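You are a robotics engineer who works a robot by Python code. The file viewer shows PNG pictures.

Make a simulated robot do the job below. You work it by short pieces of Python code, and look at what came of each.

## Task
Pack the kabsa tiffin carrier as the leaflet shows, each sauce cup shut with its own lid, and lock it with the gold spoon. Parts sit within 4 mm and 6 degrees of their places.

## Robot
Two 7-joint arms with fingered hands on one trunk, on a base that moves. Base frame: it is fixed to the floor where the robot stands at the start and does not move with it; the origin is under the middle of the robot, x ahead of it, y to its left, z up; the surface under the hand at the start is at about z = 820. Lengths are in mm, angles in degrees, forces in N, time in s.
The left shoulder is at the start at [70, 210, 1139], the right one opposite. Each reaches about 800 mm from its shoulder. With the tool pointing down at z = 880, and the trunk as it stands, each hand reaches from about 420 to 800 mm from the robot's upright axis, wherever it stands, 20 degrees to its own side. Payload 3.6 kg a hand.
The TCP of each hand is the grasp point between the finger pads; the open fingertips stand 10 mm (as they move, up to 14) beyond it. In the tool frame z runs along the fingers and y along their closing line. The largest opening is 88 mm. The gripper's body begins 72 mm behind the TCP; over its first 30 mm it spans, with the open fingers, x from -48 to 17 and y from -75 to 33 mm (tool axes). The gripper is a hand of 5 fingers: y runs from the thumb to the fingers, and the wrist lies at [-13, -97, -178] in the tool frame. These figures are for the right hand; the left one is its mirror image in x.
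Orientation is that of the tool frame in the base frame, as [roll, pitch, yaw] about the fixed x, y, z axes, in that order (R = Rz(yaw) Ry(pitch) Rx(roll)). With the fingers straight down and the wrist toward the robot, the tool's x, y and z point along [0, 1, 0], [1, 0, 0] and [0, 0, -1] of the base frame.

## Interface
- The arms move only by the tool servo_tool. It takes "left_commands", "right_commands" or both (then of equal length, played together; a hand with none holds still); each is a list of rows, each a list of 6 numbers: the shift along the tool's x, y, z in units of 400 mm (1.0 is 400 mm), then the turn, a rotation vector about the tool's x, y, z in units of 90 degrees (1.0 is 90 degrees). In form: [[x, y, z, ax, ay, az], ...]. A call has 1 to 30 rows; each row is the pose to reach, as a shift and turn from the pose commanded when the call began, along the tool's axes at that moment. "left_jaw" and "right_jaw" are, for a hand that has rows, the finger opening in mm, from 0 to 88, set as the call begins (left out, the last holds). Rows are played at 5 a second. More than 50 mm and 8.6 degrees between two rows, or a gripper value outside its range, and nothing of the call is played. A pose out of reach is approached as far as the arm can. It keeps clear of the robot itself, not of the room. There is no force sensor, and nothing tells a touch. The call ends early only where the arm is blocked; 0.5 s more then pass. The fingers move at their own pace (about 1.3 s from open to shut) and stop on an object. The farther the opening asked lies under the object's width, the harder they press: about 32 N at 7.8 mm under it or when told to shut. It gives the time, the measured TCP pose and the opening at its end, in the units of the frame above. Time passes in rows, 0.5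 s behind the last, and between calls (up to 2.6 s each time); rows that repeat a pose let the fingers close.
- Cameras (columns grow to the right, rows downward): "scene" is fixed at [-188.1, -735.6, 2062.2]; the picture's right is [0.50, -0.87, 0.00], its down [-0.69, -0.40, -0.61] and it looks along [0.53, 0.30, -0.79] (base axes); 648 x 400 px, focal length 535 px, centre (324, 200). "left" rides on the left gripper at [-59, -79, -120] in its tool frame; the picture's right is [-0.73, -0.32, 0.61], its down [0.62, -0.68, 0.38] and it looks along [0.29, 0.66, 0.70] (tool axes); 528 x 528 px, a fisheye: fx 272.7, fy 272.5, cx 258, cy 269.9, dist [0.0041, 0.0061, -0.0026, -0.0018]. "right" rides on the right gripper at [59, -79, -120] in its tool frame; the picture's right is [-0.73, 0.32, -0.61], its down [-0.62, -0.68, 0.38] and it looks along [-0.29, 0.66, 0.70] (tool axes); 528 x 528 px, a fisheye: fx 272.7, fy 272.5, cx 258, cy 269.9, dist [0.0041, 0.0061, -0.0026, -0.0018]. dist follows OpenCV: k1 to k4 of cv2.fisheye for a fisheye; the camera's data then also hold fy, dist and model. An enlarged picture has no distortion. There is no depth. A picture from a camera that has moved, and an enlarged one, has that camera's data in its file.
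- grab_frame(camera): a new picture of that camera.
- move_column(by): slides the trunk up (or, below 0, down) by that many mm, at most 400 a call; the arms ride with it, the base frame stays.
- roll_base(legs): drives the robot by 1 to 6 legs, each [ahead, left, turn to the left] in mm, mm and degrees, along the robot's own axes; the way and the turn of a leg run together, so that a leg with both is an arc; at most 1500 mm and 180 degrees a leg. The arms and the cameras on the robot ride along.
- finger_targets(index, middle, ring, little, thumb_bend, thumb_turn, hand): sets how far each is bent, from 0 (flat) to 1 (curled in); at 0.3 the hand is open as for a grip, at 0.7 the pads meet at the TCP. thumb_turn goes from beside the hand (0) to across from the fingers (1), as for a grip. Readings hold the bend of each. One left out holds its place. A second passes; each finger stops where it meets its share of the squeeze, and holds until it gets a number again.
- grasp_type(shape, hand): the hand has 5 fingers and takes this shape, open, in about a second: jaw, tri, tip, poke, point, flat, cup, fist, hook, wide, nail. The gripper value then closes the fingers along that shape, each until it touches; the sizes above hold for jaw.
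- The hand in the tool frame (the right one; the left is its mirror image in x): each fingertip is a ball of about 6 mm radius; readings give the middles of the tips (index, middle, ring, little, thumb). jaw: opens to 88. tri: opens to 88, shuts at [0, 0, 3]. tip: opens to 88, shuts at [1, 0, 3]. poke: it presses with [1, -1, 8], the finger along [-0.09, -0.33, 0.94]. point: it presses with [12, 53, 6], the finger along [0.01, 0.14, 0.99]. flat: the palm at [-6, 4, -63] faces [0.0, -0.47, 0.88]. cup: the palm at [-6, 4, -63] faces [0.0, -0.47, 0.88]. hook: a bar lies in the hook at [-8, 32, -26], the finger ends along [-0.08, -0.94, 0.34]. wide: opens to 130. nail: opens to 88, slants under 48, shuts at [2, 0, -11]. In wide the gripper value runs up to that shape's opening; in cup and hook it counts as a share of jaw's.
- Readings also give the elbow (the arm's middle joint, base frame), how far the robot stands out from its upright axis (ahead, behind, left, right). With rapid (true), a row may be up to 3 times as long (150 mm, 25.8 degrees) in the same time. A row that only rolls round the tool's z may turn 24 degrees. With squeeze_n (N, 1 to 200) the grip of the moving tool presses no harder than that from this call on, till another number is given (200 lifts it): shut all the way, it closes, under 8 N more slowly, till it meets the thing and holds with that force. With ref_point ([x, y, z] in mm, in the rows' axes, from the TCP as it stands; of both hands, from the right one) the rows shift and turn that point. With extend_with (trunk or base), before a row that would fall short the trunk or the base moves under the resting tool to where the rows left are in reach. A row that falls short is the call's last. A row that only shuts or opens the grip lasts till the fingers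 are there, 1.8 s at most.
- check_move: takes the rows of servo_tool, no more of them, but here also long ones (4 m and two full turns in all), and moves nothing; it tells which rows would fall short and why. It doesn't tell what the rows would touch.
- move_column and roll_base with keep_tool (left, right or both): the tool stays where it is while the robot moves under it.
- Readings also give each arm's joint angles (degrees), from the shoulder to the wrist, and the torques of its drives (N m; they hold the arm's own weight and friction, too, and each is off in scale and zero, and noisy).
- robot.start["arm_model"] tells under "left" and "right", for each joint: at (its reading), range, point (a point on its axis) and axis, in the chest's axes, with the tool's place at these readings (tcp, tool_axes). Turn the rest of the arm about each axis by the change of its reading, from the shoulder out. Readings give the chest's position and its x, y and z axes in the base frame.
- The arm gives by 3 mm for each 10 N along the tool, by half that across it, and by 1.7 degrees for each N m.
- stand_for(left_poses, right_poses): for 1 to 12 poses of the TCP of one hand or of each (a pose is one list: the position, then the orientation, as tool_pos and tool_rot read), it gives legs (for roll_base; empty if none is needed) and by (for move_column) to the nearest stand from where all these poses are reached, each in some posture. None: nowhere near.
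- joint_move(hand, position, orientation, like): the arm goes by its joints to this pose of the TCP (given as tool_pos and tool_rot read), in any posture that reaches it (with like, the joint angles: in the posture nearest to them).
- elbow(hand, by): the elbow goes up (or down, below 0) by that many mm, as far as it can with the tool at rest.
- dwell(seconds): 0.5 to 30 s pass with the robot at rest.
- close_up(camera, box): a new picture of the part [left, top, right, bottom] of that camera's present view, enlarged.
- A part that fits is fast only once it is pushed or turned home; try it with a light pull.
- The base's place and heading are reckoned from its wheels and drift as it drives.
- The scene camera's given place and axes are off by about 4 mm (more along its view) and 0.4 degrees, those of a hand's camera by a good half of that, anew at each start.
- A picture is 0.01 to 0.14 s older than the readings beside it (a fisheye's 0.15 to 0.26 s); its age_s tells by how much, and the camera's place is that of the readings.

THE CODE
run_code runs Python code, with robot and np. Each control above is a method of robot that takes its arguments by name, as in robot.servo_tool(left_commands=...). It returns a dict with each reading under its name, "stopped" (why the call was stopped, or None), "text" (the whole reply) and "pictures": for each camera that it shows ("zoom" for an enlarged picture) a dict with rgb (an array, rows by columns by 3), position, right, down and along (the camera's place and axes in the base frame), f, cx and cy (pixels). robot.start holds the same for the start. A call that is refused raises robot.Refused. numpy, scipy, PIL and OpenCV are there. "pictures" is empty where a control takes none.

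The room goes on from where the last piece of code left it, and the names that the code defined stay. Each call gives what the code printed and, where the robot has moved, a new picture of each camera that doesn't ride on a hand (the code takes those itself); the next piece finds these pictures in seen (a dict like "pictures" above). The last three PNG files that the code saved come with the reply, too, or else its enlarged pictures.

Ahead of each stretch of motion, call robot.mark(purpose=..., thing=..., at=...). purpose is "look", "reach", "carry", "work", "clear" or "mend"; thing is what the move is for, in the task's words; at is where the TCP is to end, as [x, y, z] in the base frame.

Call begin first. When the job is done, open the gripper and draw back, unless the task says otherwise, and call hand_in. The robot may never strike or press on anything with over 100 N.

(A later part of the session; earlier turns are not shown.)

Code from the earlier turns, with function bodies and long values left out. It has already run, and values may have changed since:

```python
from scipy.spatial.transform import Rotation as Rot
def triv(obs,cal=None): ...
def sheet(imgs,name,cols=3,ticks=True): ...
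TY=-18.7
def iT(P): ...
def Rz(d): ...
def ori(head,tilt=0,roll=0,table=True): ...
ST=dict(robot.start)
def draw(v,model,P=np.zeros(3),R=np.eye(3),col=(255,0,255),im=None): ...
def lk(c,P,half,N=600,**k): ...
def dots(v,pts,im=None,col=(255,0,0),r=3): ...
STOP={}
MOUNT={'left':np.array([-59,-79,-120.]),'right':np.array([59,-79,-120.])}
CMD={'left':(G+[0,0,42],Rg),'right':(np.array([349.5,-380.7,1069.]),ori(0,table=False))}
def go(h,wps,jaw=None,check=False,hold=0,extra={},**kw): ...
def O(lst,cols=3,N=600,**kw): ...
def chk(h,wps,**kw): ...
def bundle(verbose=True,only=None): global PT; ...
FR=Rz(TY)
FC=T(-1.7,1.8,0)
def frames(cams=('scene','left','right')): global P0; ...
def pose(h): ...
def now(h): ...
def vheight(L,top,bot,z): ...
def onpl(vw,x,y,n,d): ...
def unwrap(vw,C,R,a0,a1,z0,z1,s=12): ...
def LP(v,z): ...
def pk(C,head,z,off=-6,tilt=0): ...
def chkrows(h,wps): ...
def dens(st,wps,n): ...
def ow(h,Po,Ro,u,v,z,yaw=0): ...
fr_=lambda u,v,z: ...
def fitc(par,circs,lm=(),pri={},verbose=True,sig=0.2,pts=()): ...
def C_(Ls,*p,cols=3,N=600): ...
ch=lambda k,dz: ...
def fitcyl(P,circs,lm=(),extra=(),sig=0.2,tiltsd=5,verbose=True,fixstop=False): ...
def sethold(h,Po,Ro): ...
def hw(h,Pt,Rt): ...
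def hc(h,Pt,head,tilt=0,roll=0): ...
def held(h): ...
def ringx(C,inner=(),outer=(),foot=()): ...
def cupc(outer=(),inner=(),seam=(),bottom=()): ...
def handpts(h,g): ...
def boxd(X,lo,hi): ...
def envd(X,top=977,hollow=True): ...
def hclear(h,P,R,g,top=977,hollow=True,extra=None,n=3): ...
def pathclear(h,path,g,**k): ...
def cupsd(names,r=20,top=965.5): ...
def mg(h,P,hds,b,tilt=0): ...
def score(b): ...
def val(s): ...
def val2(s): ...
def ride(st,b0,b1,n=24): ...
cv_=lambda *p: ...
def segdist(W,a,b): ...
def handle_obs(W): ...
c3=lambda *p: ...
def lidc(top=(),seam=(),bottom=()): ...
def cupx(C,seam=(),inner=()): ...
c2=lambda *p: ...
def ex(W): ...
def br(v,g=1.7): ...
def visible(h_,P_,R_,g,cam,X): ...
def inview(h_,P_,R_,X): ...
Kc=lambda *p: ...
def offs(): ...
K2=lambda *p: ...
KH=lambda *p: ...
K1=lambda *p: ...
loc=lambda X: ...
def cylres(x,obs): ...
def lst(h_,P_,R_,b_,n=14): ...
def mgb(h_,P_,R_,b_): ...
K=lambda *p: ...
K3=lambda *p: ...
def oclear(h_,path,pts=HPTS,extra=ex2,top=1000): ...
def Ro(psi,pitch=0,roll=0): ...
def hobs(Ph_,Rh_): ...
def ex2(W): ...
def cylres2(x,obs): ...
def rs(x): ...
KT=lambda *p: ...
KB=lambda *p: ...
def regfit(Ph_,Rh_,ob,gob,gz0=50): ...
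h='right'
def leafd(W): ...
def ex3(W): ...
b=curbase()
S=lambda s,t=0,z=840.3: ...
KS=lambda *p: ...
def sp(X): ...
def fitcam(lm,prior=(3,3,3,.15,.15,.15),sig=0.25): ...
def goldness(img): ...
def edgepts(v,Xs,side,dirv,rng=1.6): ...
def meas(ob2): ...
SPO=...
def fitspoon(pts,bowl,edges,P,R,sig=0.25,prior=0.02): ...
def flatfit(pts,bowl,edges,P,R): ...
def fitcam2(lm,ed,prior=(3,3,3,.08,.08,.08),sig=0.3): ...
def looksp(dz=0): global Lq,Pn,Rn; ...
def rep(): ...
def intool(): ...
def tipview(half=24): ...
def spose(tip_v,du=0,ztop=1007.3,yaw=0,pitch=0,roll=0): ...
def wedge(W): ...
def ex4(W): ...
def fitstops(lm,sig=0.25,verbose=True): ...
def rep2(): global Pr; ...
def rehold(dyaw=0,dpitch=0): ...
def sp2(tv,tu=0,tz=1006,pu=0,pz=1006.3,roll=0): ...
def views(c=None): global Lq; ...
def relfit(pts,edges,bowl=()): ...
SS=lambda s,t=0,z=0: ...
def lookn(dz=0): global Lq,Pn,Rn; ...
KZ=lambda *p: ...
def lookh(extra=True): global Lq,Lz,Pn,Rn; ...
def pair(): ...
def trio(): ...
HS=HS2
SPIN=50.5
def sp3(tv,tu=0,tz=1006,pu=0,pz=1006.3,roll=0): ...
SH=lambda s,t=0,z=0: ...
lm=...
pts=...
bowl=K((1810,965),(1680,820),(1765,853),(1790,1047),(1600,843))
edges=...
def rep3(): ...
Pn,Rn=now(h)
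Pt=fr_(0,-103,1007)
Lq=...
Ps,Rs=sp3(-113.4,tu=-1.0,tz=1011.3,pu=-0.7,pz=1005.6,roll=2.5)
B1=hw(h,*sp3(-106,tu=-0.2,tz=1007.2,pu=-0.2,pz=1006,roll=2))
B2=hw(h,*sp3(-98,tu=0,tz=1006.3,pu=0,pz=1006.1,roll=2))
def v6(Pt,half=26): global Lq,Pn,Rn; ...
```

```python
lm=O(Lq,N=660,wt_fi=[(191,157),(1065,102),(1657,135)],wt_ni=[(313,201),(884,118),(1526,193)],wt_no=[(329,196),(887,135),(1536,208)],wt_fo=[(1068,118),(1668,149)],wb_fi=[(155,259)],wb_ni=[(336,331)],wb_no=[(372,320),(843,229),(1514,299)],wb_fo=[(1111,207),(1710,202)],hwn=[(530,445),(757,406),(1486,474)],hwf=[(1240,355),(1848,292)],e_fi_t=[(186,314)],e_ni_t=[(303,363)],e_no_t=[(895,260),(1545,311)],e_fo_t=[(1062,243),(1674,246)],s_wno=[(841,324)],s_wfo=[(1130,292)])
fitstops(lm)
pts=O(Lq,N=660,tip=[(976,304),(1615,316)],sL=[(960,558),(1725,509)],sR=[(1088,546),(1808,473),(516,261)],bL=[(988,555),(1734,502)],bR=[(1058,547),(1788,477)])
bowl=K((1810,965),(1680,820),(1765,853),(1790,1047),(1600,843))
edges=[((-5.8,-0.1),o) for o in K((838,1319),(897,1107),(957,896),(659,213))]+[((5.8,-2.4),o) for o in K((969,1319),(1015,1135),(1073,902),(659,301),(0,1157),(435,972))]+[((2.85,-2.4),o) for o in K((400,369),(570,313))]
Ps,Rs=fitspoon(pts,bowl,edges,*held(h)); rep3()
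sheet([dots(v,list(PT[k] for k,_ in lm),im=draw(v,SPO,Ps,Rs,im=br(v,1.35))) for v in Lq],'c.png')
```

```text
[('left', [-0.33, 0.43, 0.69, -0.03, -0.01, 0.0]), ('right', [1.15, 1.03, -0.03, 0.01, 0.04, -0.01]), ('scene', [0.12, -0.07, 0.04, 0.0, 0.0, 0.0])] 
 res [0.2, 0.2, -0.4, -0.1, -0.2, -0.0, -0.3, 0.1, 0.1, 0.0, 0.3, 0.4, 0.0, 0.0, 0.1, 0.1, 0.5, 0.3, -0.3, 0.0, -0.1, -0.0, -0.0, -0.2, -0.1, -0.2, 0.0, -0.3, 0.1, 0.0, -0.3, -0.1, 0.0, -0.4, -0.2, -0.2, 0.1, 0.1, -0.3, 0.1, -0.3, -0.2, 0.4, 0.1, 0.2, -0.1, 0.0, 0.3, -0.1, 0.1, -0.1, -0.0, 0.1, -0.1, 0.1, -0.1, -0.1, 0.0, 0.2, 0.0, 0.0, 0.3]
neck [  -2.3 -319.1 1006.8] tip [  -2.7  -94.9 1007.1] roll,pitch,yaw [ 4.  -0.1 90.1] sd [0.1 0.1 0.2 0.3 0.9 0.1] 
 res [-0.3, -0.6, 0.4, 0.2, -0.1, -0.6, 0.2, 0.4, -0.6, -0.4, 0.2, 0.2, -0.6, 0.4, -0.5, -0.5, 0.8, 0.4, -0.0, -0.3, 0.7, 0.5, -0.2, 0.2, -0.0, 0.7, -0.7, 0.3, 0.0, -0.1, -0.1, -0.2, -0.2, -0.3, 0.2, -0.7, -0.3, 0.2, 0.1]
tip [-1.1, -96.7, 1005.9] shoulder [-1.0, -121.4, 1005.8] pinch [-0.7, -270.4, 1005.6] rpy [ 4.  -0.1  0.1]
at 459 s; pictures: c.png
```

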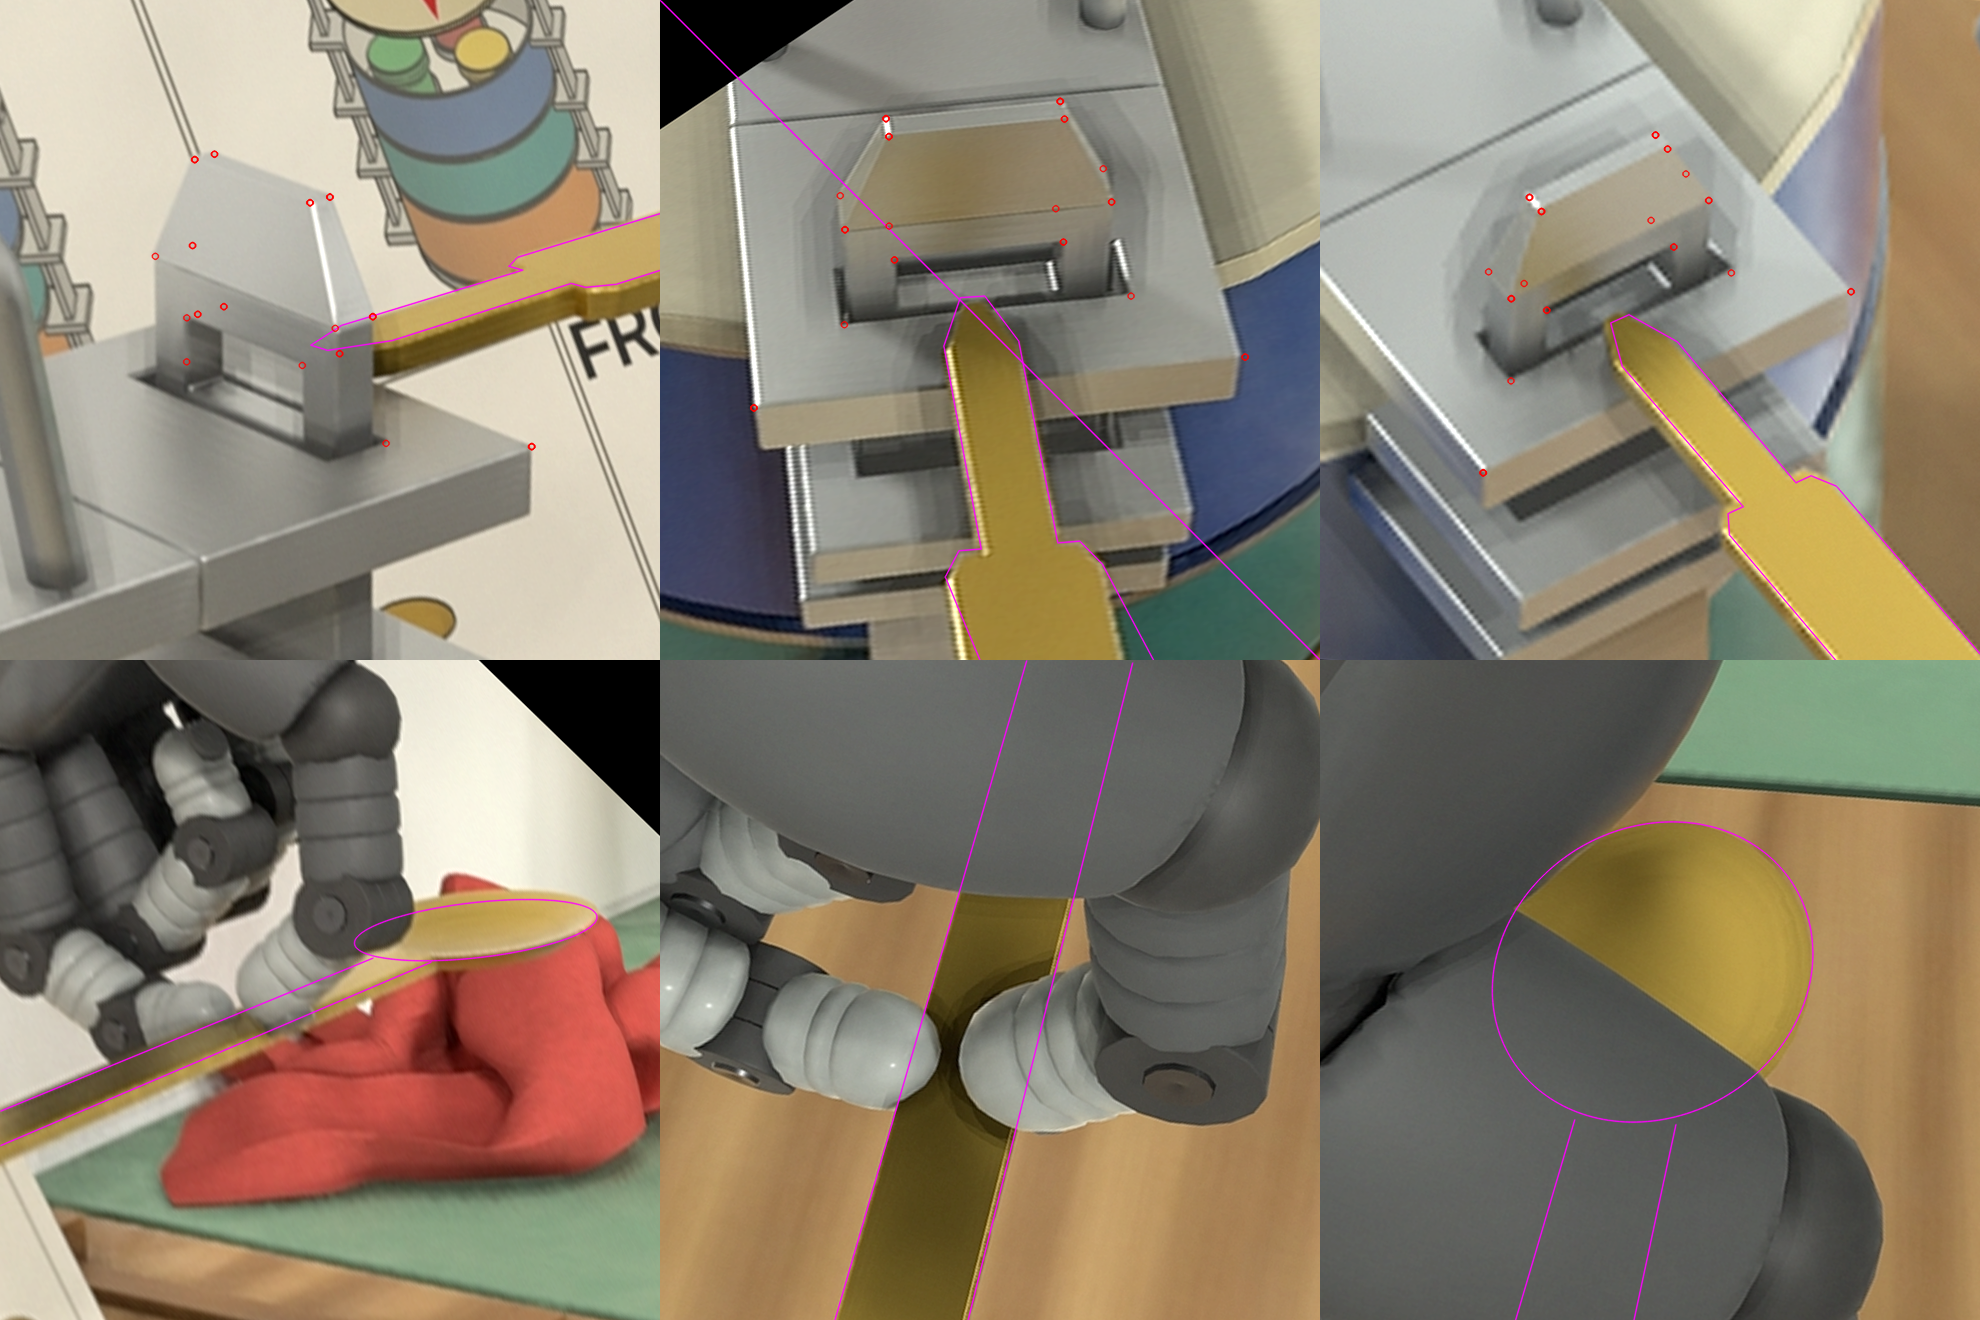

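```python
Ps,Rs=sp3(-96.7,tu=-1.0,tz=1005.9,pu=-0.7,pz=1006.0,roll=3); sethold(h,Ps,Rs)
B3=hw(h,*sp3(-73,tu=0,tz=1006.1,pu=0,pz=1006.2,roll=3))
robot.mark(purpose='work',thing='gold spoon into the wide post',at=B3[0].tolist())
r=go(h,[B3],v=4,w=0.7,ease=1.5)
v6(fr_(0,-92,1008))
```

```text
in tool [-48.6  -1.3 -11.6] axis [ 0.  -0.4 -0.9]
right T [  -3.3 -246.3  998.4] rot [-155.1, -0.7, 68.2] gap 0.4 q [86.5, 43.7, -115.2, 102.3, 67.2, -64.4, 100.3] t 461.4 stopped None
  meas-cmd [-0.7  0.1  1.1] [-0.4, -0.09, 0.14]
now [  -3.1 -246.3  998.6] now-cmd [-0.5  0.1  1.3] [-0.33, -0.11, -0.12]
[[3.3, 6.4, -9.8], [-7.6, -2.1, -49.0], [-20.8, -2.6, -54.3], [-30.4, -4.2, -59.0], [3.5, -11.6, -10.0]]
at 461 s; pictures: scene, c.png
```

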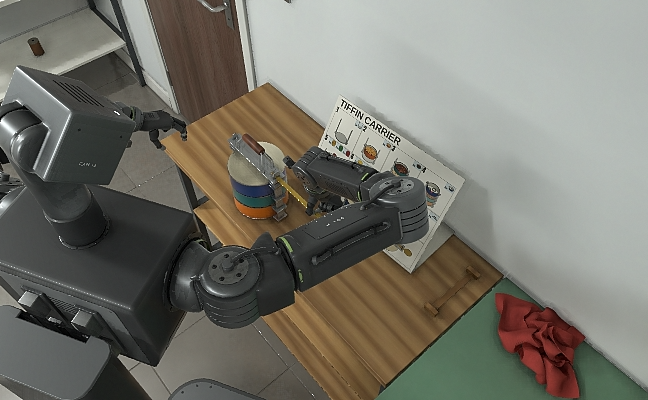

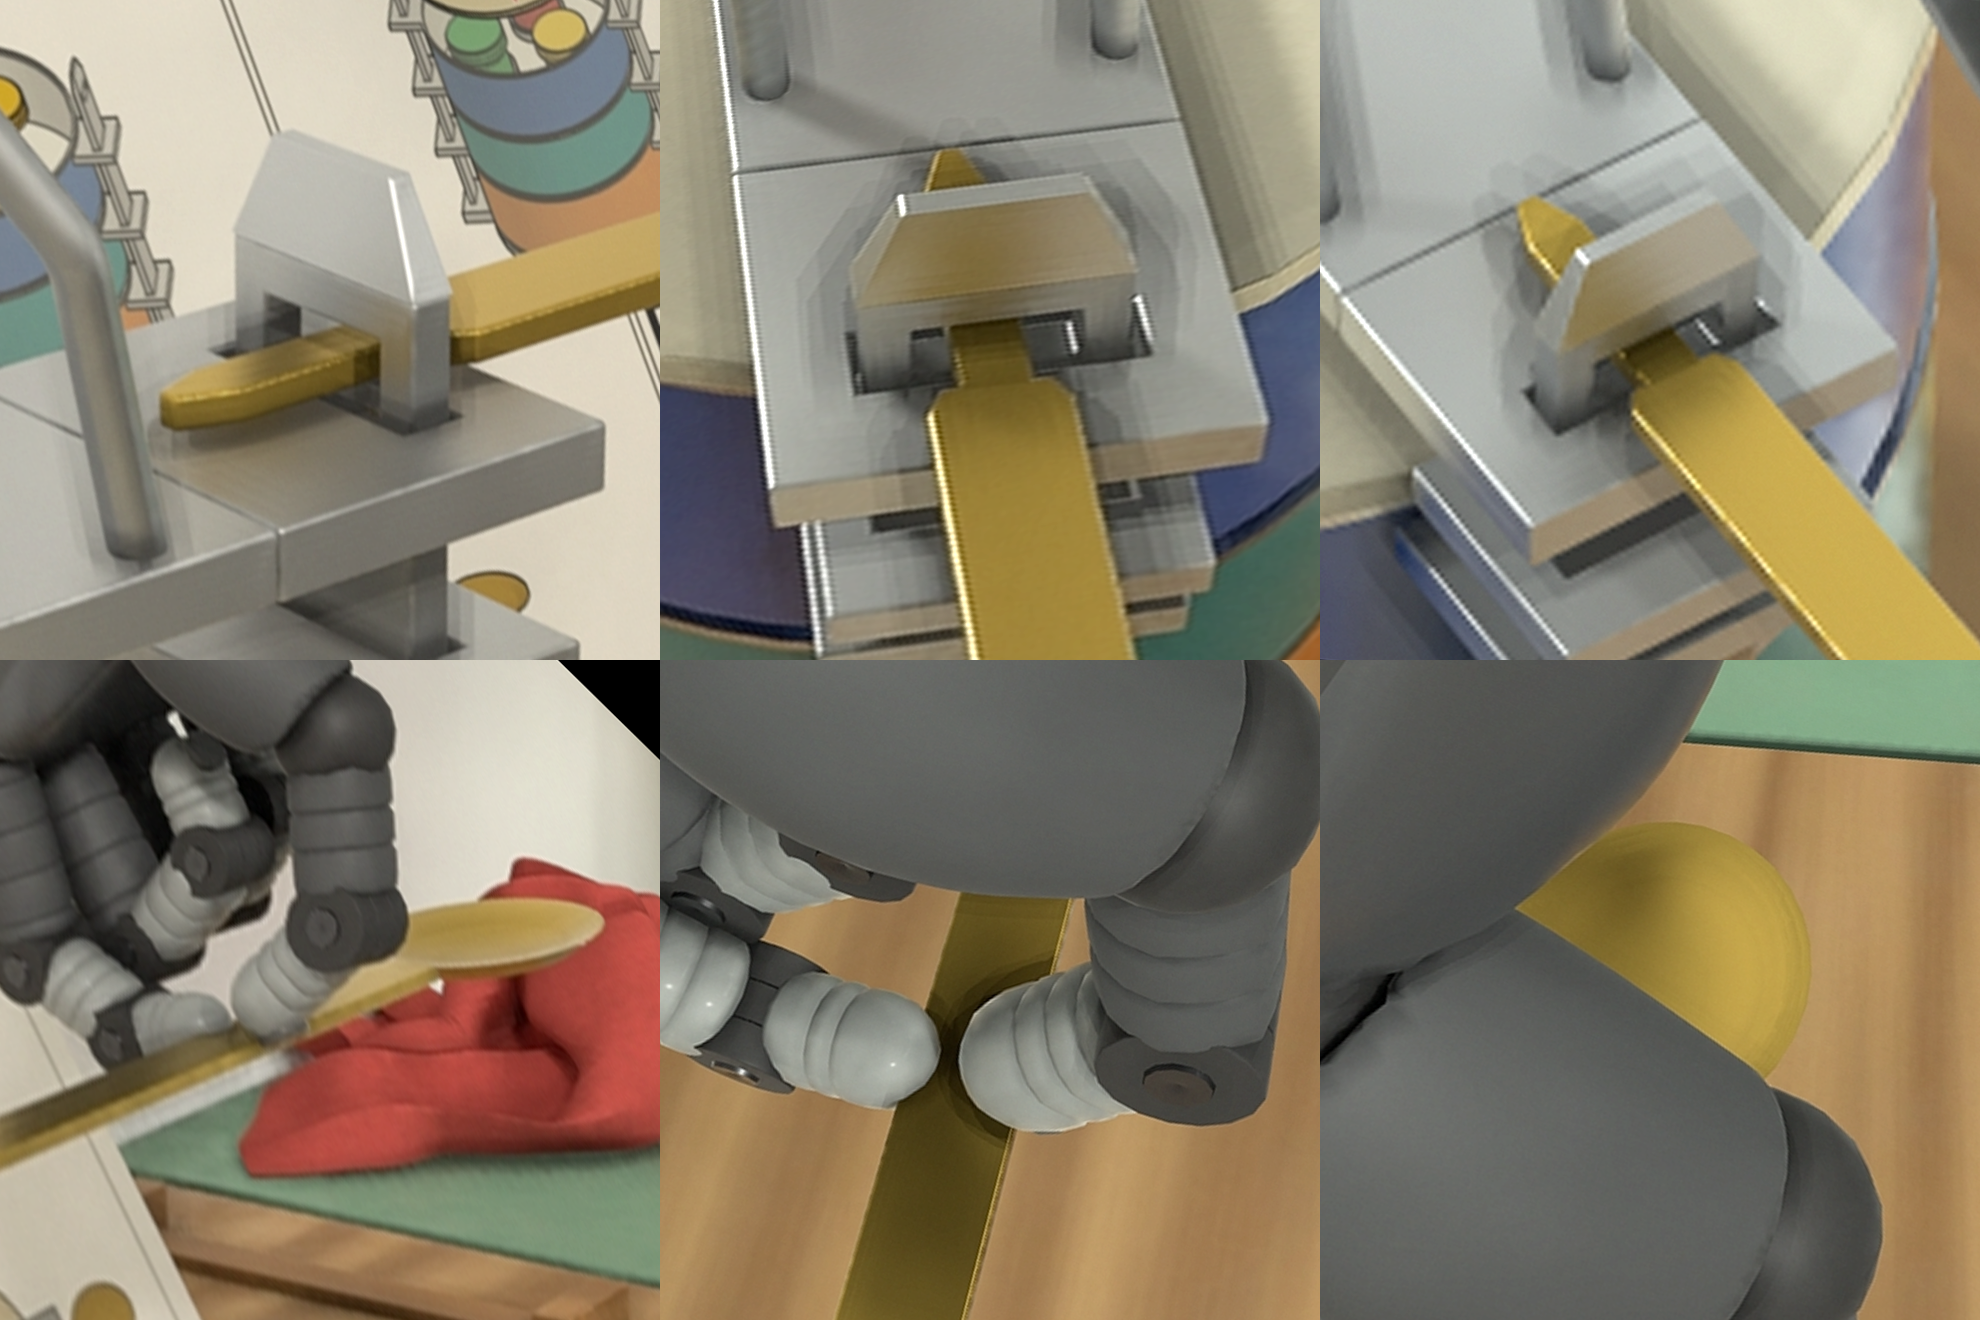

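```python
Ps,Rs=sp3(-73.5,tu=-1.0,tz=1005.8,pu=-0.8,pz=1006.0,roll=3); sethold(h,Ps,Rs)
B4=hw(h,*sp3(-70.5,tu=0.1,tz=1005.9,pu=0.1,pz=1006.1,roll=3)); B5=hw(h,*sp3(-20,tu=0.1,tz=1005.9,pu=0.1,pz=1006.1,roll=3))
robot.mark(purpose='work',thing='gold spoon through the wide post',at=B5[0].tolist())
r=go(h,[B4,B5],v=4.5,w=0.7,blend=1,ease=3)
v6(fr_(0,-85,1008),32)
Lq[3]=lk('left',fr_(0,-30,1008),40,660); sheet([br(v,1.3) for v in Lq],'c.png')
```

```text
in tool [-49.2  -1.9 -11.2] axis [ 0.  -0.4 -0.9]
right T [  -1.5 -193.6  997.9] rot [-155.1, -0.7, 68.2] gap 0.4 q [84.9, 34.2, -112.9, 93.6, 70.1, -65.4, 100.4] t 464.6 stopped None
  meas-cmd [ 0.1 -0.7  0.5] [-0.4, -0.09, 0.2]
now [  -0.  -193.   998.4] now-cmd [ 1.7 -0.   1. ] [-0.49, -0.19, 0.01]
[[3.3, 6.4, -9.8], [-7.6, -2.1, -49.0], [-20.8, -2.6, -54.3], [-30.4, -4.2, -59.0], [3.5, -11.6, -10.0]]
at 465 s; pictures: scene, c.png
```

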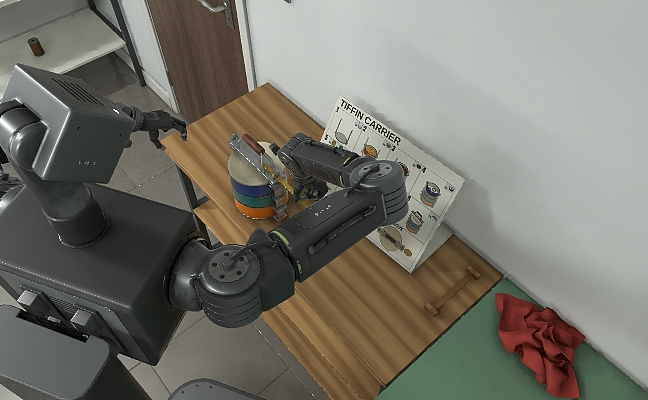

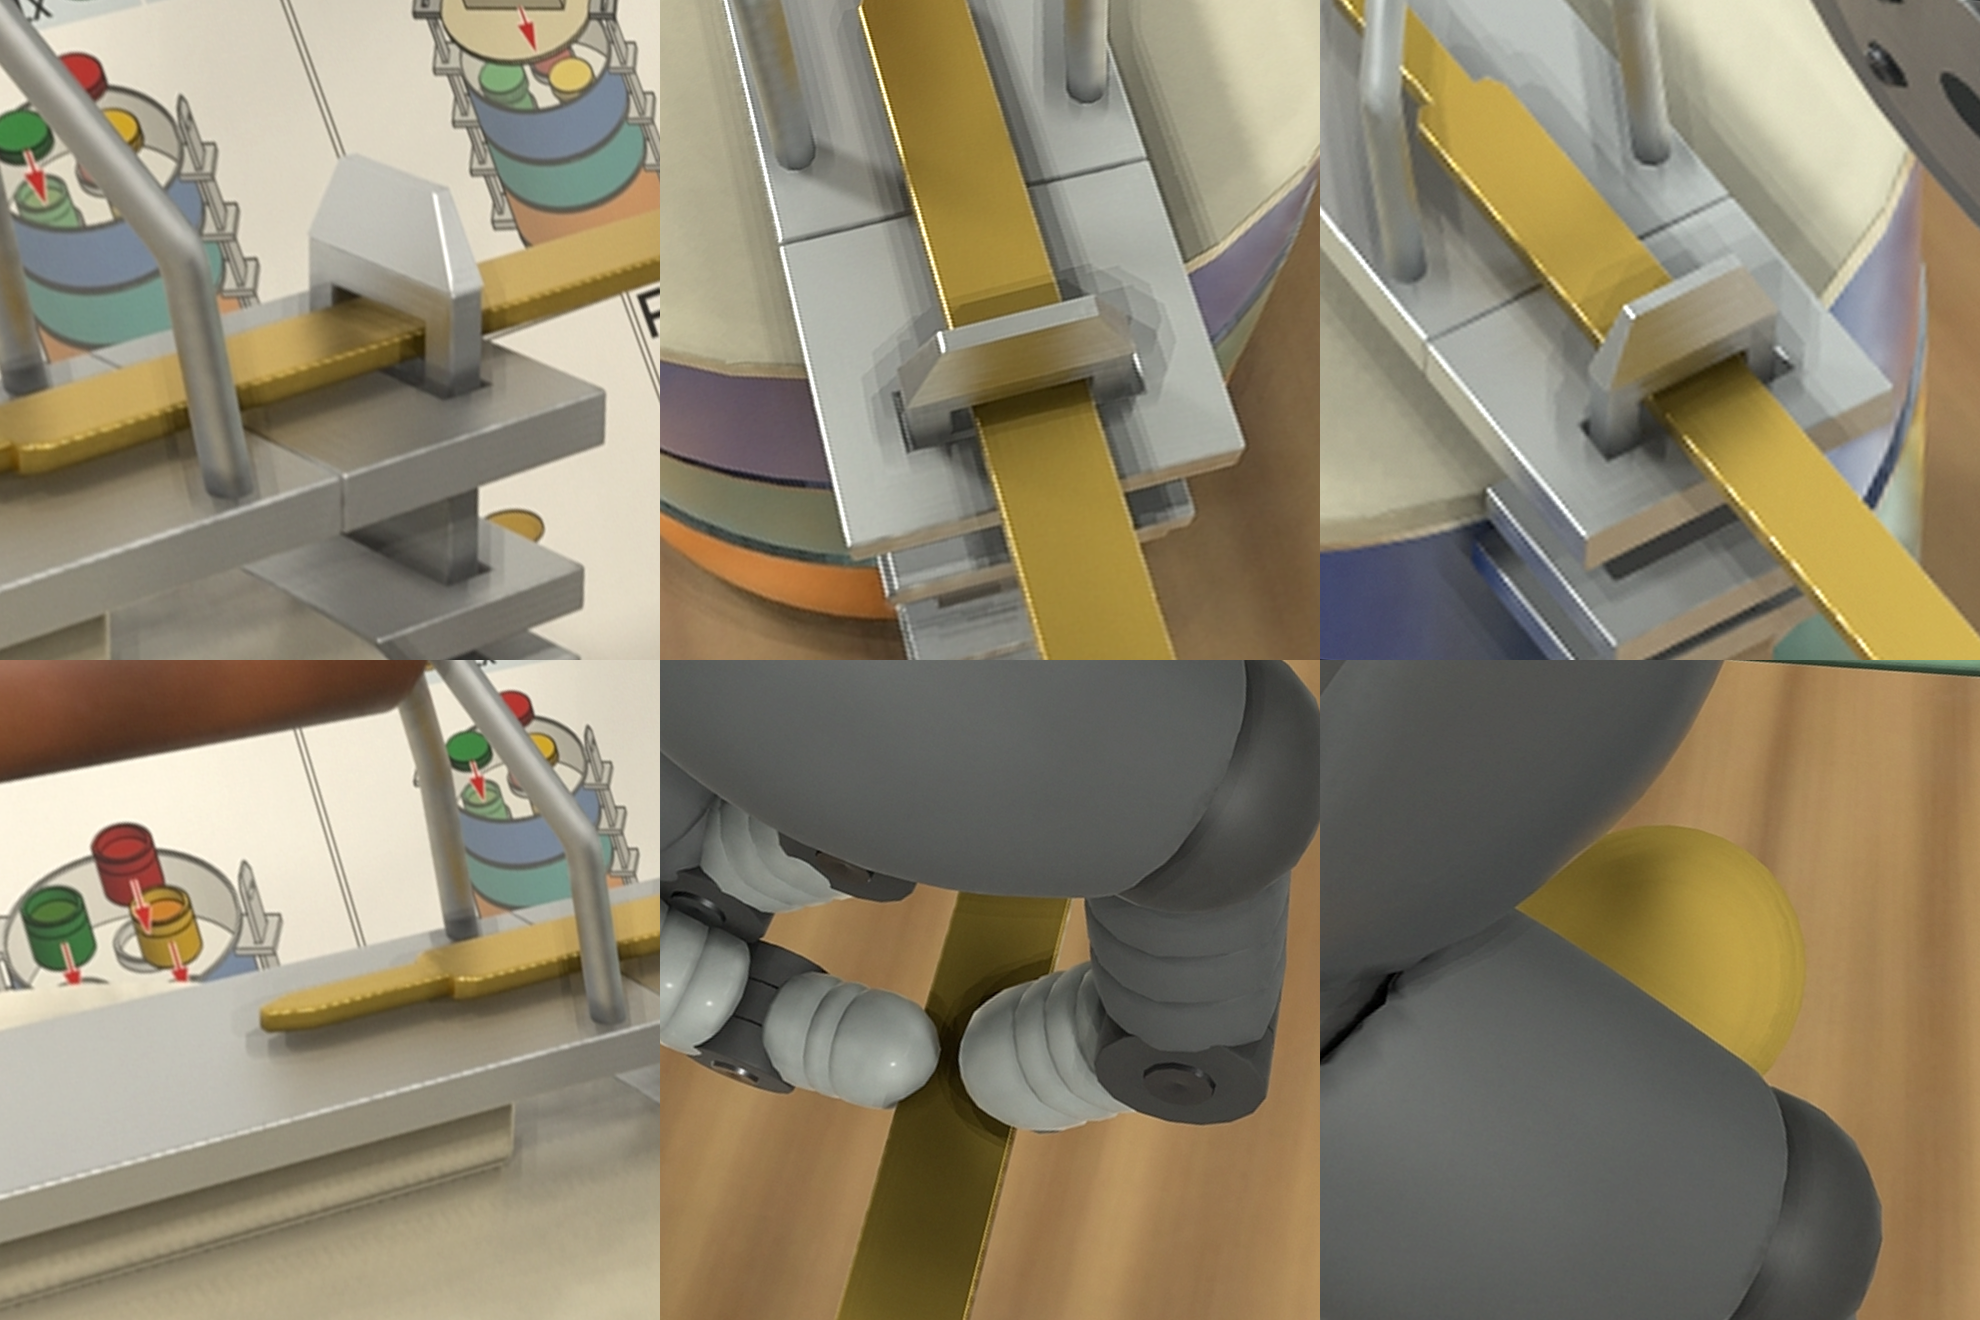

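```python
lm=O(Lq,N=660,wt_fi=[(340,158),(1097,295),(1737,256)],wt_ni=[(436,191),(938,333),(1623,305)],wt_no=[(449,187),(942,351),(1632,318)],wt_fo=[(1102,313),(1746,267)],wb_fi=[(311,237)],wb_ni=[(454,296)],wb_no=[(483,287),(909,415),(1610,395)],wb_fo=[(1133,355),(1781,315)],hwn=[(604,387),(850,545),(1587,541)],hwf=[(1245,447),(1893,386)],e_fi_t=[(333,283)],e_ni_t=[(427,320)],s_wno=[(907,451)],s_wfo=[(1143,390)])
fitstops(lm)
pts=O(Lq,N=660,tip=[(265,1008)],sR=[(1482,80),(421,958)],bR=[(1470,86)],sL=[(1421,108)],bL=[(1432,103)])
bowl=K((1806,965),(1670,825),(1765,861),(1785,1047),(1600,843))
edges=[((-5.8,-0.1),o) for o in K((838,1319),(897,1107),(957,896),(966,0),(1058,297),(1093,402),(1174,659),(659,208),(0,402))]+[((5.8,-2.4),o) for o in K((969,1319),(1015,1135),(1073,902),(861,10),(945,320),(975,415),(1034,659),(659,283),(25,474))]
Ps,Rs=fitspoon(pts,bowl,edges,*held(h)); rep3()
sheet([dots(v,list(PT[k] for k,_ in lm),im=draw(v,SPO,Ps,Rs,im=br(v,1.35))) for v in Lq],'c.png')
print(ST['left_fingertips'],iT(CMD['left'][0]))
```

```text
[('left', [-0.46, 0.64, 0.69, -0.03, -0.02, 0.0]), ('right', [0.06, 1.48, 0.28, -0.01, 0.02, 0.0]), ('scene', [-0.15, -0.17, 0.15, 0.0, -0.0, 0.0])] 
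 res [0.2, 0.0, -0.5, 0.1, -0.5, 0.0, -0.3, 0.2, 0.1, 0.0, 0.4, 0.3, 0.0, 0.2, 0.3, 0.3, 0.5, 0.2, -0.4, 0.3, -0.3, 0.1, -0.1, -0.3, -0.2, -0.3, -0.1, -0.3, -0.0, -0.7, 0.1, -0.3, 0.1, -0.3, -0.4, -0.4, 0.3, 0.2, -0.3, 0.2, -0.1, -0.3, 0.2, -0.1, 0.3, 0.3, 0.2, 0.0, -0.1, 0.2, 0.3, -0.0, 0.3, 0.3]
neck [   0.8 -241.6 1007.1] tip [  -1.7  -17.4 1007.6] roll,pitch,yaw [ 2.6 -0.1 90.6] sd [0.1 0.1 0.2 0.3 0.9 0.1] 
 res [-0.3, -0.1, 0.6, 0.0, -0.9, -0.3, 0.6, -0.0, -0.2, 0.4, -0.0, 0.3, -0.1, 0.4, 0.3, 0.2, -0.3, 0.2, 0.1, -0.0, -0.1, 0.1, -0.0, 0.0, -0.0, -0.1, -0.3, -0.2, -0.2, -0.8, -0.4, -0.6, 0.3, 0.6, -0.1]
tip [-0.1, -19.2, 1006.4] shoulder [0.2, -43.9, 1006.3] pinch [1.8, -192.9, 1005.9] rpy [ 2.6 -0.1  0.6]
[[-7.7, 29.0, 2.8], [7.1, 28.8, 2.8], [21.3, -4.9, -46.0], [29.7, -7.0, -51.7], [-0.7, -29.8, 3.0]] [-147.5  164.8 1032.3]
at 465 s; pictures: c.png
```

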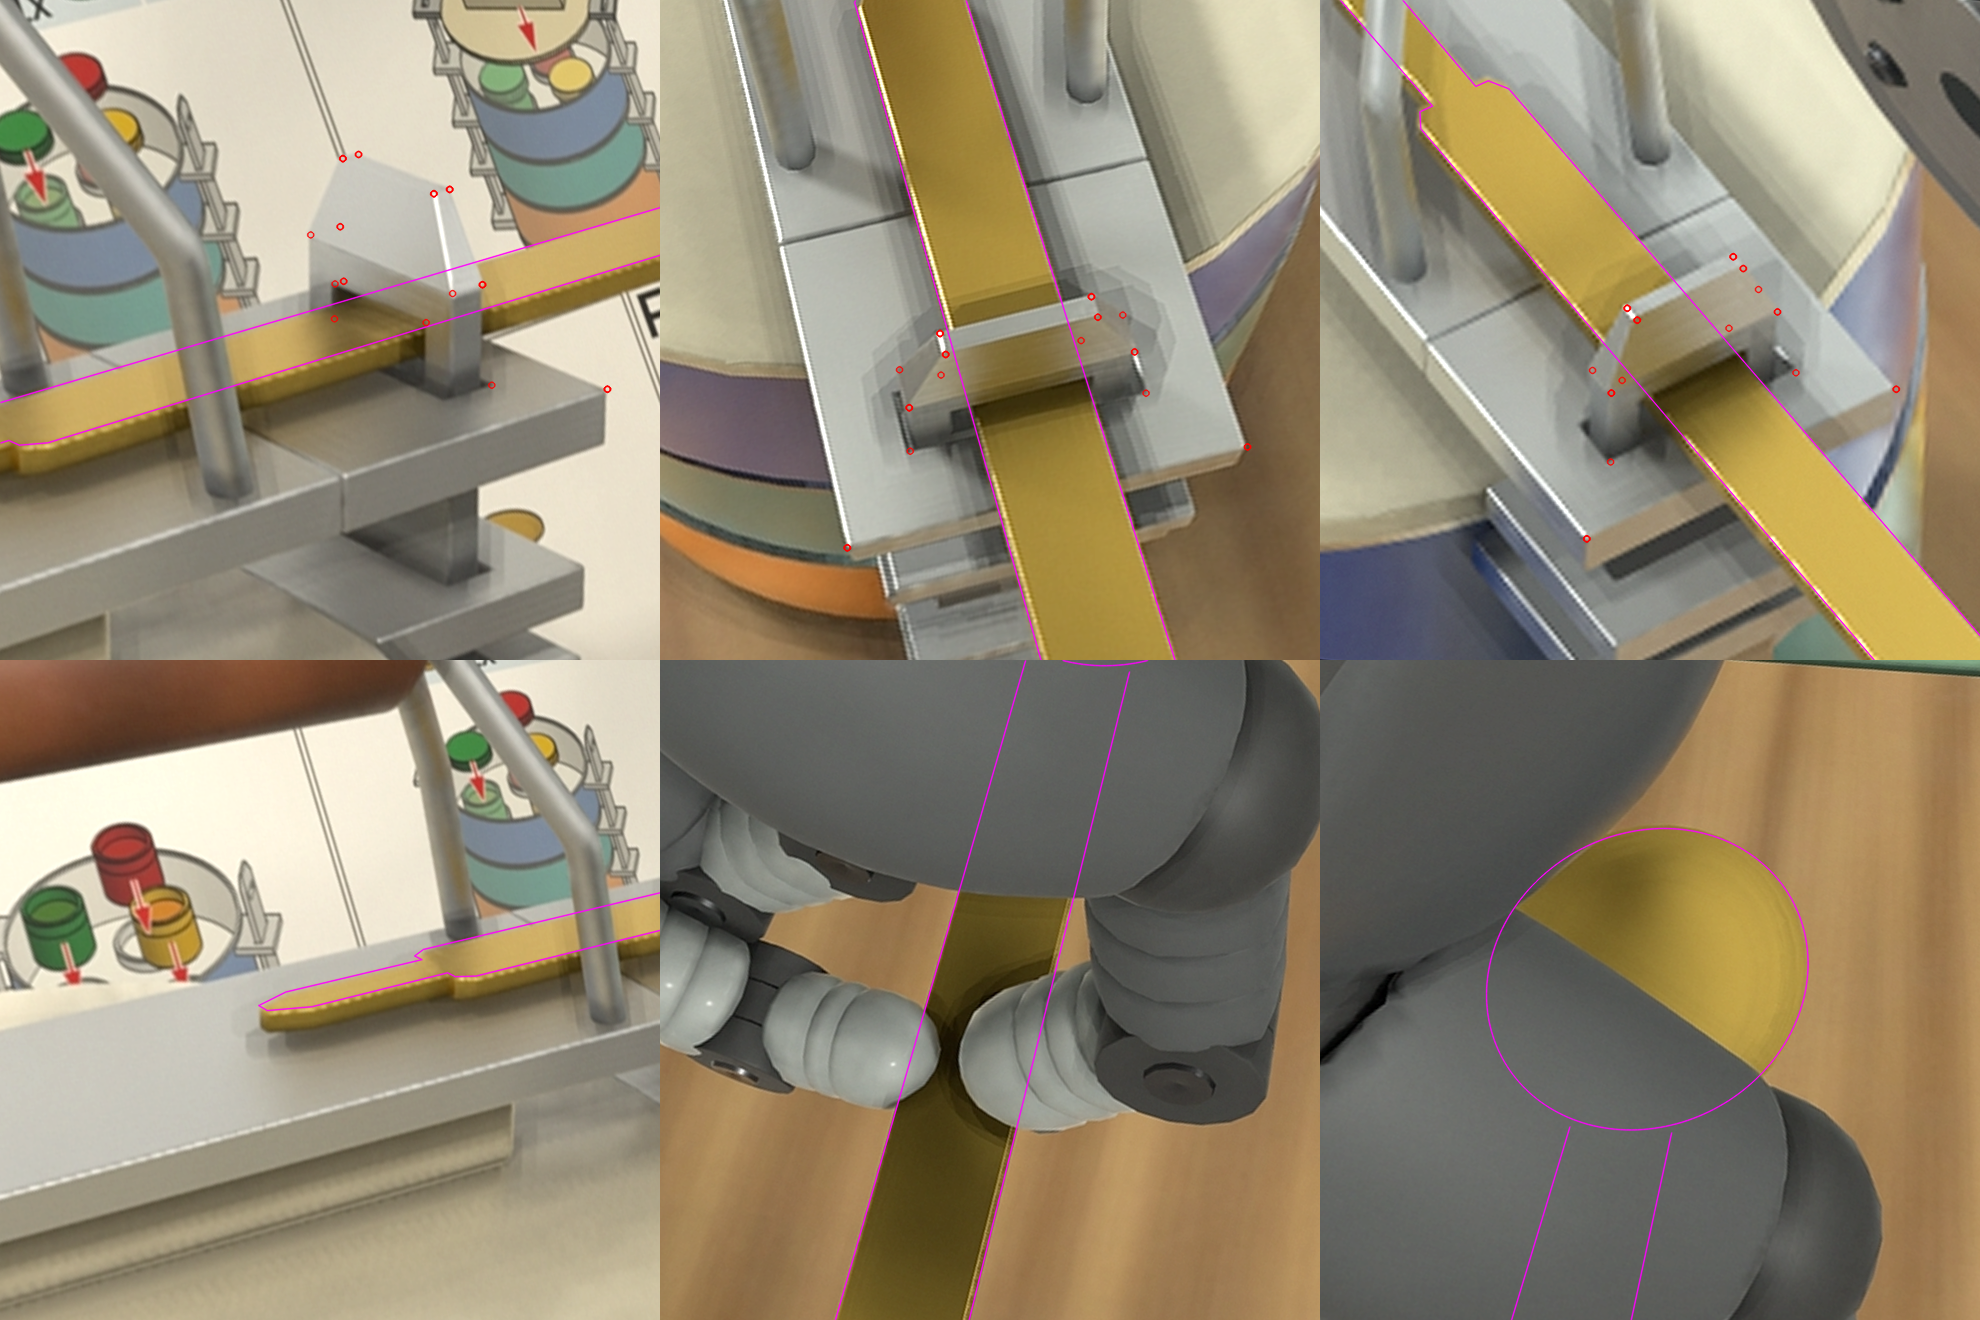

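```python
Ps,Rs=sp3(-19.4,tu=-0.1,tz=1006.2,pu=1.8,pz=1005.9,roll=2.6); sethold(h,Ps,Rs)
def lpose(X,hd,tl,ro,g):
    R=ori(hd,tl,ro); return X-R@np.array([-0.7,-(g/2+6.8),3.0]),R
Pe,Re=hw(h,*sp3(63,tz=1004.8,pz=1005.5,roll=2.5))
def hh(Pl,Rl,gl,Pr_,Rr_):
    A,ta=handpts('left',gl); B,tb=handpts('right',0); WA=A[:,:3]@Rl.T+Pl; WB=B[:,:3]@Rr_.T+Pr_
    D=np.linalg.norm(WA[:,None]-WB[None],axis=2)-A[:,3][:,None]-B[:,3][None]; i,j=np.unravel_index(D.argmin(),D.shape); return round(D.min()),ta[i],tb[j]
for g in (46,70):
  for hd,tl,ro in [(0,0,-15),(0,-8,-15),(-15,0,-15),(-15,0,-8),(-30,0,-8),(-30,8,-8),(-45,8,0),(-45,15,0),(-60,15,0)]:
    P,R=lpose(fr_(0,60,1013.5),hd,tl,ro,g); cam=P+R@MOUNT['left']
    print(g,(hd,tl,ro),'cam',(FR.T@(cam-FC)).round(0),mgb('left',P,R,b),hclear('left',P,R,g,top=1003,hollow=False,extra=ex4,n=4)[:4],hh(P,R,g,Pe,Re),visible('left',P,R,g,cam,fr_(0,89,1005)),visible('left',P,R,g,cam,fr_(-3,60,1005)))
```

```text
in tool [-48.4   0.3 -11.8] axis [ 0.  -0.4 -0.9]
46 (0, 0, -15) cam [ -49.   36. 1147.] 44 [(-0.1, 'wire', 'thumb'), (4.3, 'tier', 'thumb'), (4.6, 'plate', 'thumb'), (15.1, 'ears', 'thumb')] (61, 'cam', 'cam') (-5.5, 'thumb') (-0.3, 'thumb')
46 (0, -8, -15) cam [ -32.   37. 1153.] 36 [(-1.7, 'tier', 'idx'), (1.8, 'wire', 'thumb'), (4.5, 'plate', 'thumb'), (15.1, 'ears', 'thumb')] (58, 'cam', 'cam') (-5.5, 'thumb') (-0.7, 'thumb')
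46 (-15, 0, -15) cam [ -54.   49. 1147.] 36 [(2.2, 'wire', 'thumb'), (2.6, 'tier', 'mid'), (4.6, 'plate', 'thumb'), (15.2, 'npost', 'thumb')] (76, 'cam', 'cam') (-0.7, 'thumb') (0.2, 'thumb')
46 (-15, 0, -8) cam [ -58.   34. 1143.] 41 [(0.5, 'wire', 'thumb'), (3.5, 'tier', 'mid'), (4.7, 'plate', 'thumb'), (13.9, 'grip', 'thumb')] (63, 'cam', 'cam') (-0.2, 'thumb') (0.9, 'thumb')
46 (-30, 0, -8) cam [ -63.   49. 1143.] 32 [(2.5, 'wire', 'thumb'), (3.5, 'tier', 'mid'), (4.7, 'plate', 'thumb'), (15.1, 'grip', 'thumb')] (81, 'cam', 'cam') (4.4, 'thumb') (1.1, 'thumb')
46 (-30, 8, -8) cam [ -78.   57. 1135.] 37 [(1.7, 'wire', 'thumb'), (4.5, 'tier', 'thumb'), (4.8, 'plate', 'thumb'), (14.5, 'npost', 'thumb')] (96, 'cam', 'cam') (4.4, 'thumb') (1.6, 'thumb')
46 (-45, 8, 0) cam [ -88.   65. 1128.] 32 [(2.2, 'wire', 'thumb'), (4.6, 'tier', 'thumb'), (4.9, 'plate', 'thumb'), (14.6, 'npost', 'thumb')] (77, 'palm', 'cam') (9.5, 'thumb') (2.2, 'thumb')
46 (-45, 15, 0) cam [ -97.   75. 1120.] 32 [(2.1, 'wire', 'thumb'), (4.7, 'tier', 'thumb'), (5.0, 'plate', 'thumb'), (13.0, 'npost', 'thumb')] (79, 'palm', 'cam') (9.4, 'thumb') (2.7, 'thumb')
46 (-60, 15, 0) cam [ -90.  100. 1120.] -1 [(4.7, 'tier', 'thumb'), (4.9, 'wire', 'thumb'), (5.0, 'plate', 'thumb'), (5.6, 'grip', 'idx')] (74, 'idx', 'cam') (12.7, 'thumb') (2.6, 'thumb')
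70 (0, 0, -15) cam [ -37.   36. 1147.] 40 [(1.5, 'wire', 'thumb'), (4.3, 'tier', 'thumb'), (4.6, 'plate', 'thumb'), (15.1, 'ears', 'thumb')] (57, 'cam', 'cam') (-3.3, 'thumb') (-0.3, 'thumb')
70 (0, -8, -15) cam [ -20.   37. 1151.] 25 [(3.4, 'wire', 'thumb'), (4.2, 'tier', 'thumb'), (4.5, 'plate', 'thumb'), (15.1, 'ears', 'thumb')] (56, 'cam', 'cam') (-3.3, 'thumb') (-0.9, 'thumb')
70 (-15, 0, -15) cam [ -42.   46. 1147.] 27 [(3.3, 'wire', 'thumb'), (4.3, 'tier', 'thumb'), (4.6, 'plate', 'thumb'), (15.3, 'ears', 'thumb')] (70, 'cam', 'cam') (1.7, 'thumb') (0.1, 'thumb')
70 (-15, 0, -8) cam [ -46.   30. 1143.] 37 [(1.7, 'wire', 'thumb'), (4.4, 'tier', 'thumb'), (4.7, 'plate', 'thumb'), (11.5, 'grip', 'thumb')] (56, 'cam', 'cam') (2.0, 'thumb') (0.5, 'thumb')
70 (-30, 0, -8) cam [ -53.   43. 1143.] 24 [(3.2, 'wire', 'thumb'), (3.6, 'tier', 'mid'), (4.7, 'plate', 'thumb'), (11.7, 'grip', 'thumb')] (71, 'cam', 'cam') (6.2, 'thumb') (0.7, 'thumb')
70 (-30, 8, -8) cam [ -67.   51. 1137.] 36 [(2.3, 'wire', 'thumb'), (4.5, 'tier', 'thumb'), (4.8, 'plate', 'thumb'), (14.6, 'grip', 'thumb')] (86, 'cam', 'cam') (6.6, 'thumb') (1.4, 'thumb')
70 (-45, 8, 0) cam [ -79.   57. 1130.] 32 [(2.1, 'wire', 'thumb'), (4.6, 'tier', 'thumb'), (4.9, 'plate', 'thumb'), (12.0, 'grip', 'thumb')] (74, 'palm', 'cam') (10.9, 'thumb') (1.9, 'thumb')
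70 (-45, 15, 0) cam [ -89.   67. 1123.] 32 [(2.0, 'wire', 'thumb'), (4.7, 'tier', 'thumb'), (5.0, 'plate', 'thumb'), (14.7, 'npost', 'thumb')] (74, 'palm', 'cam') (11.1, 'thumb') (2.4, 'thumb')
70 (-60, 15, 0) cam [ -84.   90. 1123.] -1 [(4.3, 'wire', 'thumb'), (4.7, 'tier', 'thumb'), (5.0, 'plate', 'thumb'), (13.5, 'npost', 'thumb')] (66, 'idx', 'cam') (14.2, 'thumb') (2.3, 'thumb')
at 465 s; pictures: none, as the robot has not moved
```

```python
def ipose(X,hd,tl,ro,g):
    R=ori(hd,tl,ro); return X-R@np.array([-7.7,(g/2+6),2.8]),R
def ex5(W):
    d=ex4(W); d['cover']=np.hypot(np.maximum(np.hypot(W[:,0]+2,W[:,1]-2)-80,0),np.maximum(W[:,2]-992,0)); return d
for g in (46,60,76):
  for hd,tl,ro in [(0,5,0),(0,12,0),(0,18,0),(0,24,0),(-10,12,0),(-10,18,-2)]:
    P,R=ipose(fr_(0,61,1013.5),hd,tl,ro,g); cam=P+R@MOUNT['left']
    X,tg=handpts('left',g); W=X[:,:3]@R.T+P; k=np.array(tg)=='thumb'
    print(g,(hd,tl,ro),'cam',(FR.T@(cam-FC)).round(0),mgb('left',P,R,b),hclear('left',P,R,g,top=985,hollow=False,extra=ex5,n=4)[:4],hh(P,R,g,Pe,Re),visible('left',P,R,g,cam,fr_(0,89,1005)),'thumb',iT(W[k][0]).round(0))
```

```text
46 (0, 5, 0) cam [-118.   10. 1126.] 46 [(-1.4, 'wire', 'idx'), (4.6, 'plate', 'idx'), (7.2, 'npost', 'mid'), (8.8, 'grip', 'idx')] (90, 'cam', 'cam') (5.4, 'mid') thumb [ -59.   71. 1008.]
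46 (0, 12, 0) cam [-131.   10. 1111.] 51 [(0.2, 'wire', 'idx'), (4.6, 'plate', 'idx'), (6.7, 'cover', 'thumb'), (7.2, 'npost', 'mid')] (101, 'palm', 'cam') (6.0, 'mid') thumb [ -58.   71. 1001.]
46 (0, 18, 0) cam [-141.   10. 1097.] 55 [(1.7, 'wire', 'idx'), (2.4, 'cover', 'thumb'), (4.6, 'plate', 'idx'), (7.2, 'npost', 'mid')] (103, 'palm', 'cam') (6.5, 'mid') thumb [-57.  71. 995.]
46 (0, 24, 0) cam [-149.   10. 1082.] 56 [(0.4, 'cover', 'thumb'), (2.7, 'tier', 'thumb'), (3.2, 'wire', 'idx'), (4.6, 'plate', 'idx')] (106, 'palm', 'cam') (7.0, 'mid') thumb [-55.  71. 990.]
46 (-10, 12, 0) cam [-138.   33. 1111.] 57 [(-0.2, 'wire', 'idx'), (4.6, 'plate', 'idx'), (7.3, 'grip', 'idx'), (8.2, 'npost', 'mid')] (105, 'palm', 'cam') (8.7, 'mid') thumb [ -56.   80. 1001.]
46 (-10, 18, -2) cam [-147.   38. 1099.] 62 [(1.6, 'wire', 'idx'), (4.1, 'plate', 'mid'), (7.7, 'npost', 'mid'), (8.0, 'cover', 'thumb')] (111, 'palm', 'cam') (8.5, 'thumb') thumb [-55.  79. 995.]
60 (0, 5, 0) cam [-125.   10. 1126.] 46 [(0.1, 'wire', 'idx'), (4.6, 'plate', 'idx'), (7.2, 'npost', 'mid'), (8.2, 'grip', 'idx')] (96, 'cam', 'cam') (5.6, 'mid') thumb [ -73.   71. 1007.]
60 (0, 12, 0) cam [-138.   10. 1110.] 51 [(1.7, 'wire', 'idx'), (4.6, 'plate', 'idx'), (7.2, 'npost', 'mid'), (7.9, 'grip', 'idx')] (102, 'palm', 'cam') (6.2, 'mid') thumb [-72.  71. 998.]
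60 (0, 18, 0) cam [-147.   10. 1095.] 55 [(3.1, 'wire', 'idx'), (4.6, 'plate', 'idx'), (7.2, 'npost', 'mid'), (8.1, 'grip', 'idx')] (105, 'palm', 'cam') (6.7, 'mid') thumb [-70.  70. 991.]
60 (0, 24, 0) cam [-155.   10. 1079.] 55 [(2.9, 'wire', 'idx'), (4.6, 'plate', 'idx'), (7.2, 'npost', 'mid'), (8.7, 'cover', 'thumb')] (109, 'palm', 'cam') (7.2, 'mid') thumb [-67.  71. 984.]
60 (-10, 12, 0) cam [-145.   34. 1110.] 57 [(1.4, 'wire', 'idx'), (4.6, 'plate', 'idx'), (7.6, 'grip', 'idx'), (8.0, 'npost', 'mid')] (108, 'palm', 'cam') (8.8, 'mid') thumb [-70.  83. 998.]
60 (-10, 18, -2) cam [-153.   39. 1096.] 62 [(3.2, 'wire', 'idx'), (4.1, 'plate', 'mid'), (7.6, 'npost', 'mid'), (9.8, 'grip', 'idx')] (113, 'palm', 'cam') (9.1, 'mid') thumb [-68.  81. 991.]
76 (0, 5, 0) cam [-133.   10. 1125.] 46 [(1.8, 'wire', 'idx'), (4.6, 'plate', 'idx'), (7.2, 'npost', 'mid'), (8.0, 'grip', 'idx')] (101, 'palm', 'cam') (5.9, 'mid') thumb [ -89.   71. 1006.]
76 (0, 12, 0) cam [-146.   10. 1108.] 51 [(3.3, 'wire', 'idx'), (4.6, 'plate', 'idx'), (7.2, 'npost', 'mid'), (8.6, 'grip', 'idx')] (104, 'palm', 'cam') (6.5, 'mid') thumb [-88.  71. 995.]
76 (0, 18, 0) cam [-155.   10. 1092.] 54 [(1.8, 'wire', 'idx'), (4.6, 'plate', 'idx'), (7.2, 'npost', 'mid'), (9.7, 'grip', 'idx')] (108, 'palm', 'cam') (7.0, 'mid') thumb [-85.  71. 986.]
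76 (0, 24, 0) cam [-162.   10. 1076.] 54 [(0.7, 'wire', 'idx'), (4.6, 'plate', 'idx'), (7.2, 'npost', 'mid'), (11.2, 'grip', 'idx')] (112, 'palm', 'cam') (7.4, 'mid') thumb [-82.  71. 978.]
76 (-10, 12, 0) cam [-153.   36. 1108.] 57 [(3.3, 'wire', 'idx'), (4.6, 'plate', 'idx'), (7.9, 'npost', 'mid'), (9.4, 'grip', 'idx')] (110, 'palm', 'cam') (9.0, 'mid') thumb [-85.  85. 995.]
76 (-10, 18, -2) cam [-161.   40. 1094.] 61 [(3.2, 'wire', 'idx'), (4.1, 'plate', 'mid'), (7.4, 'npost', 'mid'), (12.2, 'grip', 'idx')] (117, 'palm', 'cam') (9.3, 'mid') thumb [-83.  84. 986.]
at 465 s; pictures: none, as the robot has not moved
```

```python
B6=hw(h,*sp3(0,tu=-0.3,tz=1006.0,pu=0.2,pz=1006.0,roll=1.5)); B7=hw(h,*sp3(52,tu=-0.3,tz=1005.9,pu=-0.4,pz=1006.2,roll=-2))
print(mgb(h,*B7,b), chk(h,[B6,B7],v=6,blend=8,ease=3))
robot.mark(purpose='work',thing='gold spoon under the handle grip',at=B7[0].tolist())
r=go(h,[B6,B7],v=6,w=0.7,blend=8,ease=3)
def v7():
    global Lq,Pn,Rn
    frames(); Pn,Rn=now(h); print(ST['right_fingertips']); Pt=fr_(0,-105,1008)
    Lq=[lk('left',Pt,32,660),lk('right',Pt,36,660),lk('scene',Pt,40,660),lk('left',fr_(0,62,1010),40,660),lk('scene',fr_(0,62,1010),45,660),lk('right',SH(-20),40,660)]
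    sheet([br(v,1.3) for v in Lq],'c.png')
v7()
```

```text
21 every row is in reach
right T [  -2.4 -120.7  998.9] rot [-159.6, -1.0, 67.5] gap 0.2 q [83.6, 21.4, -111.6, 83.2, 68.4, -67.5, 104.4] t 467.9 stopped None
  meas-cmd [0.8 0.9 1.3] [-0.22, 0.01, 0.07]
now [  -3.6 -120.8 1000.5] now-cmd [-0.3  0.8  2.9] [-0.16, 0.01, -0.03]
[[3.3, 6.4, -9.8], [-7.6, -2.1, -49.0], [-20.8, -2.6, -54.3], [-30.4, -4.2, -59.0], [3.5, -11.6, -10.0]]
at 468 s; pictures: scene, c.png
```

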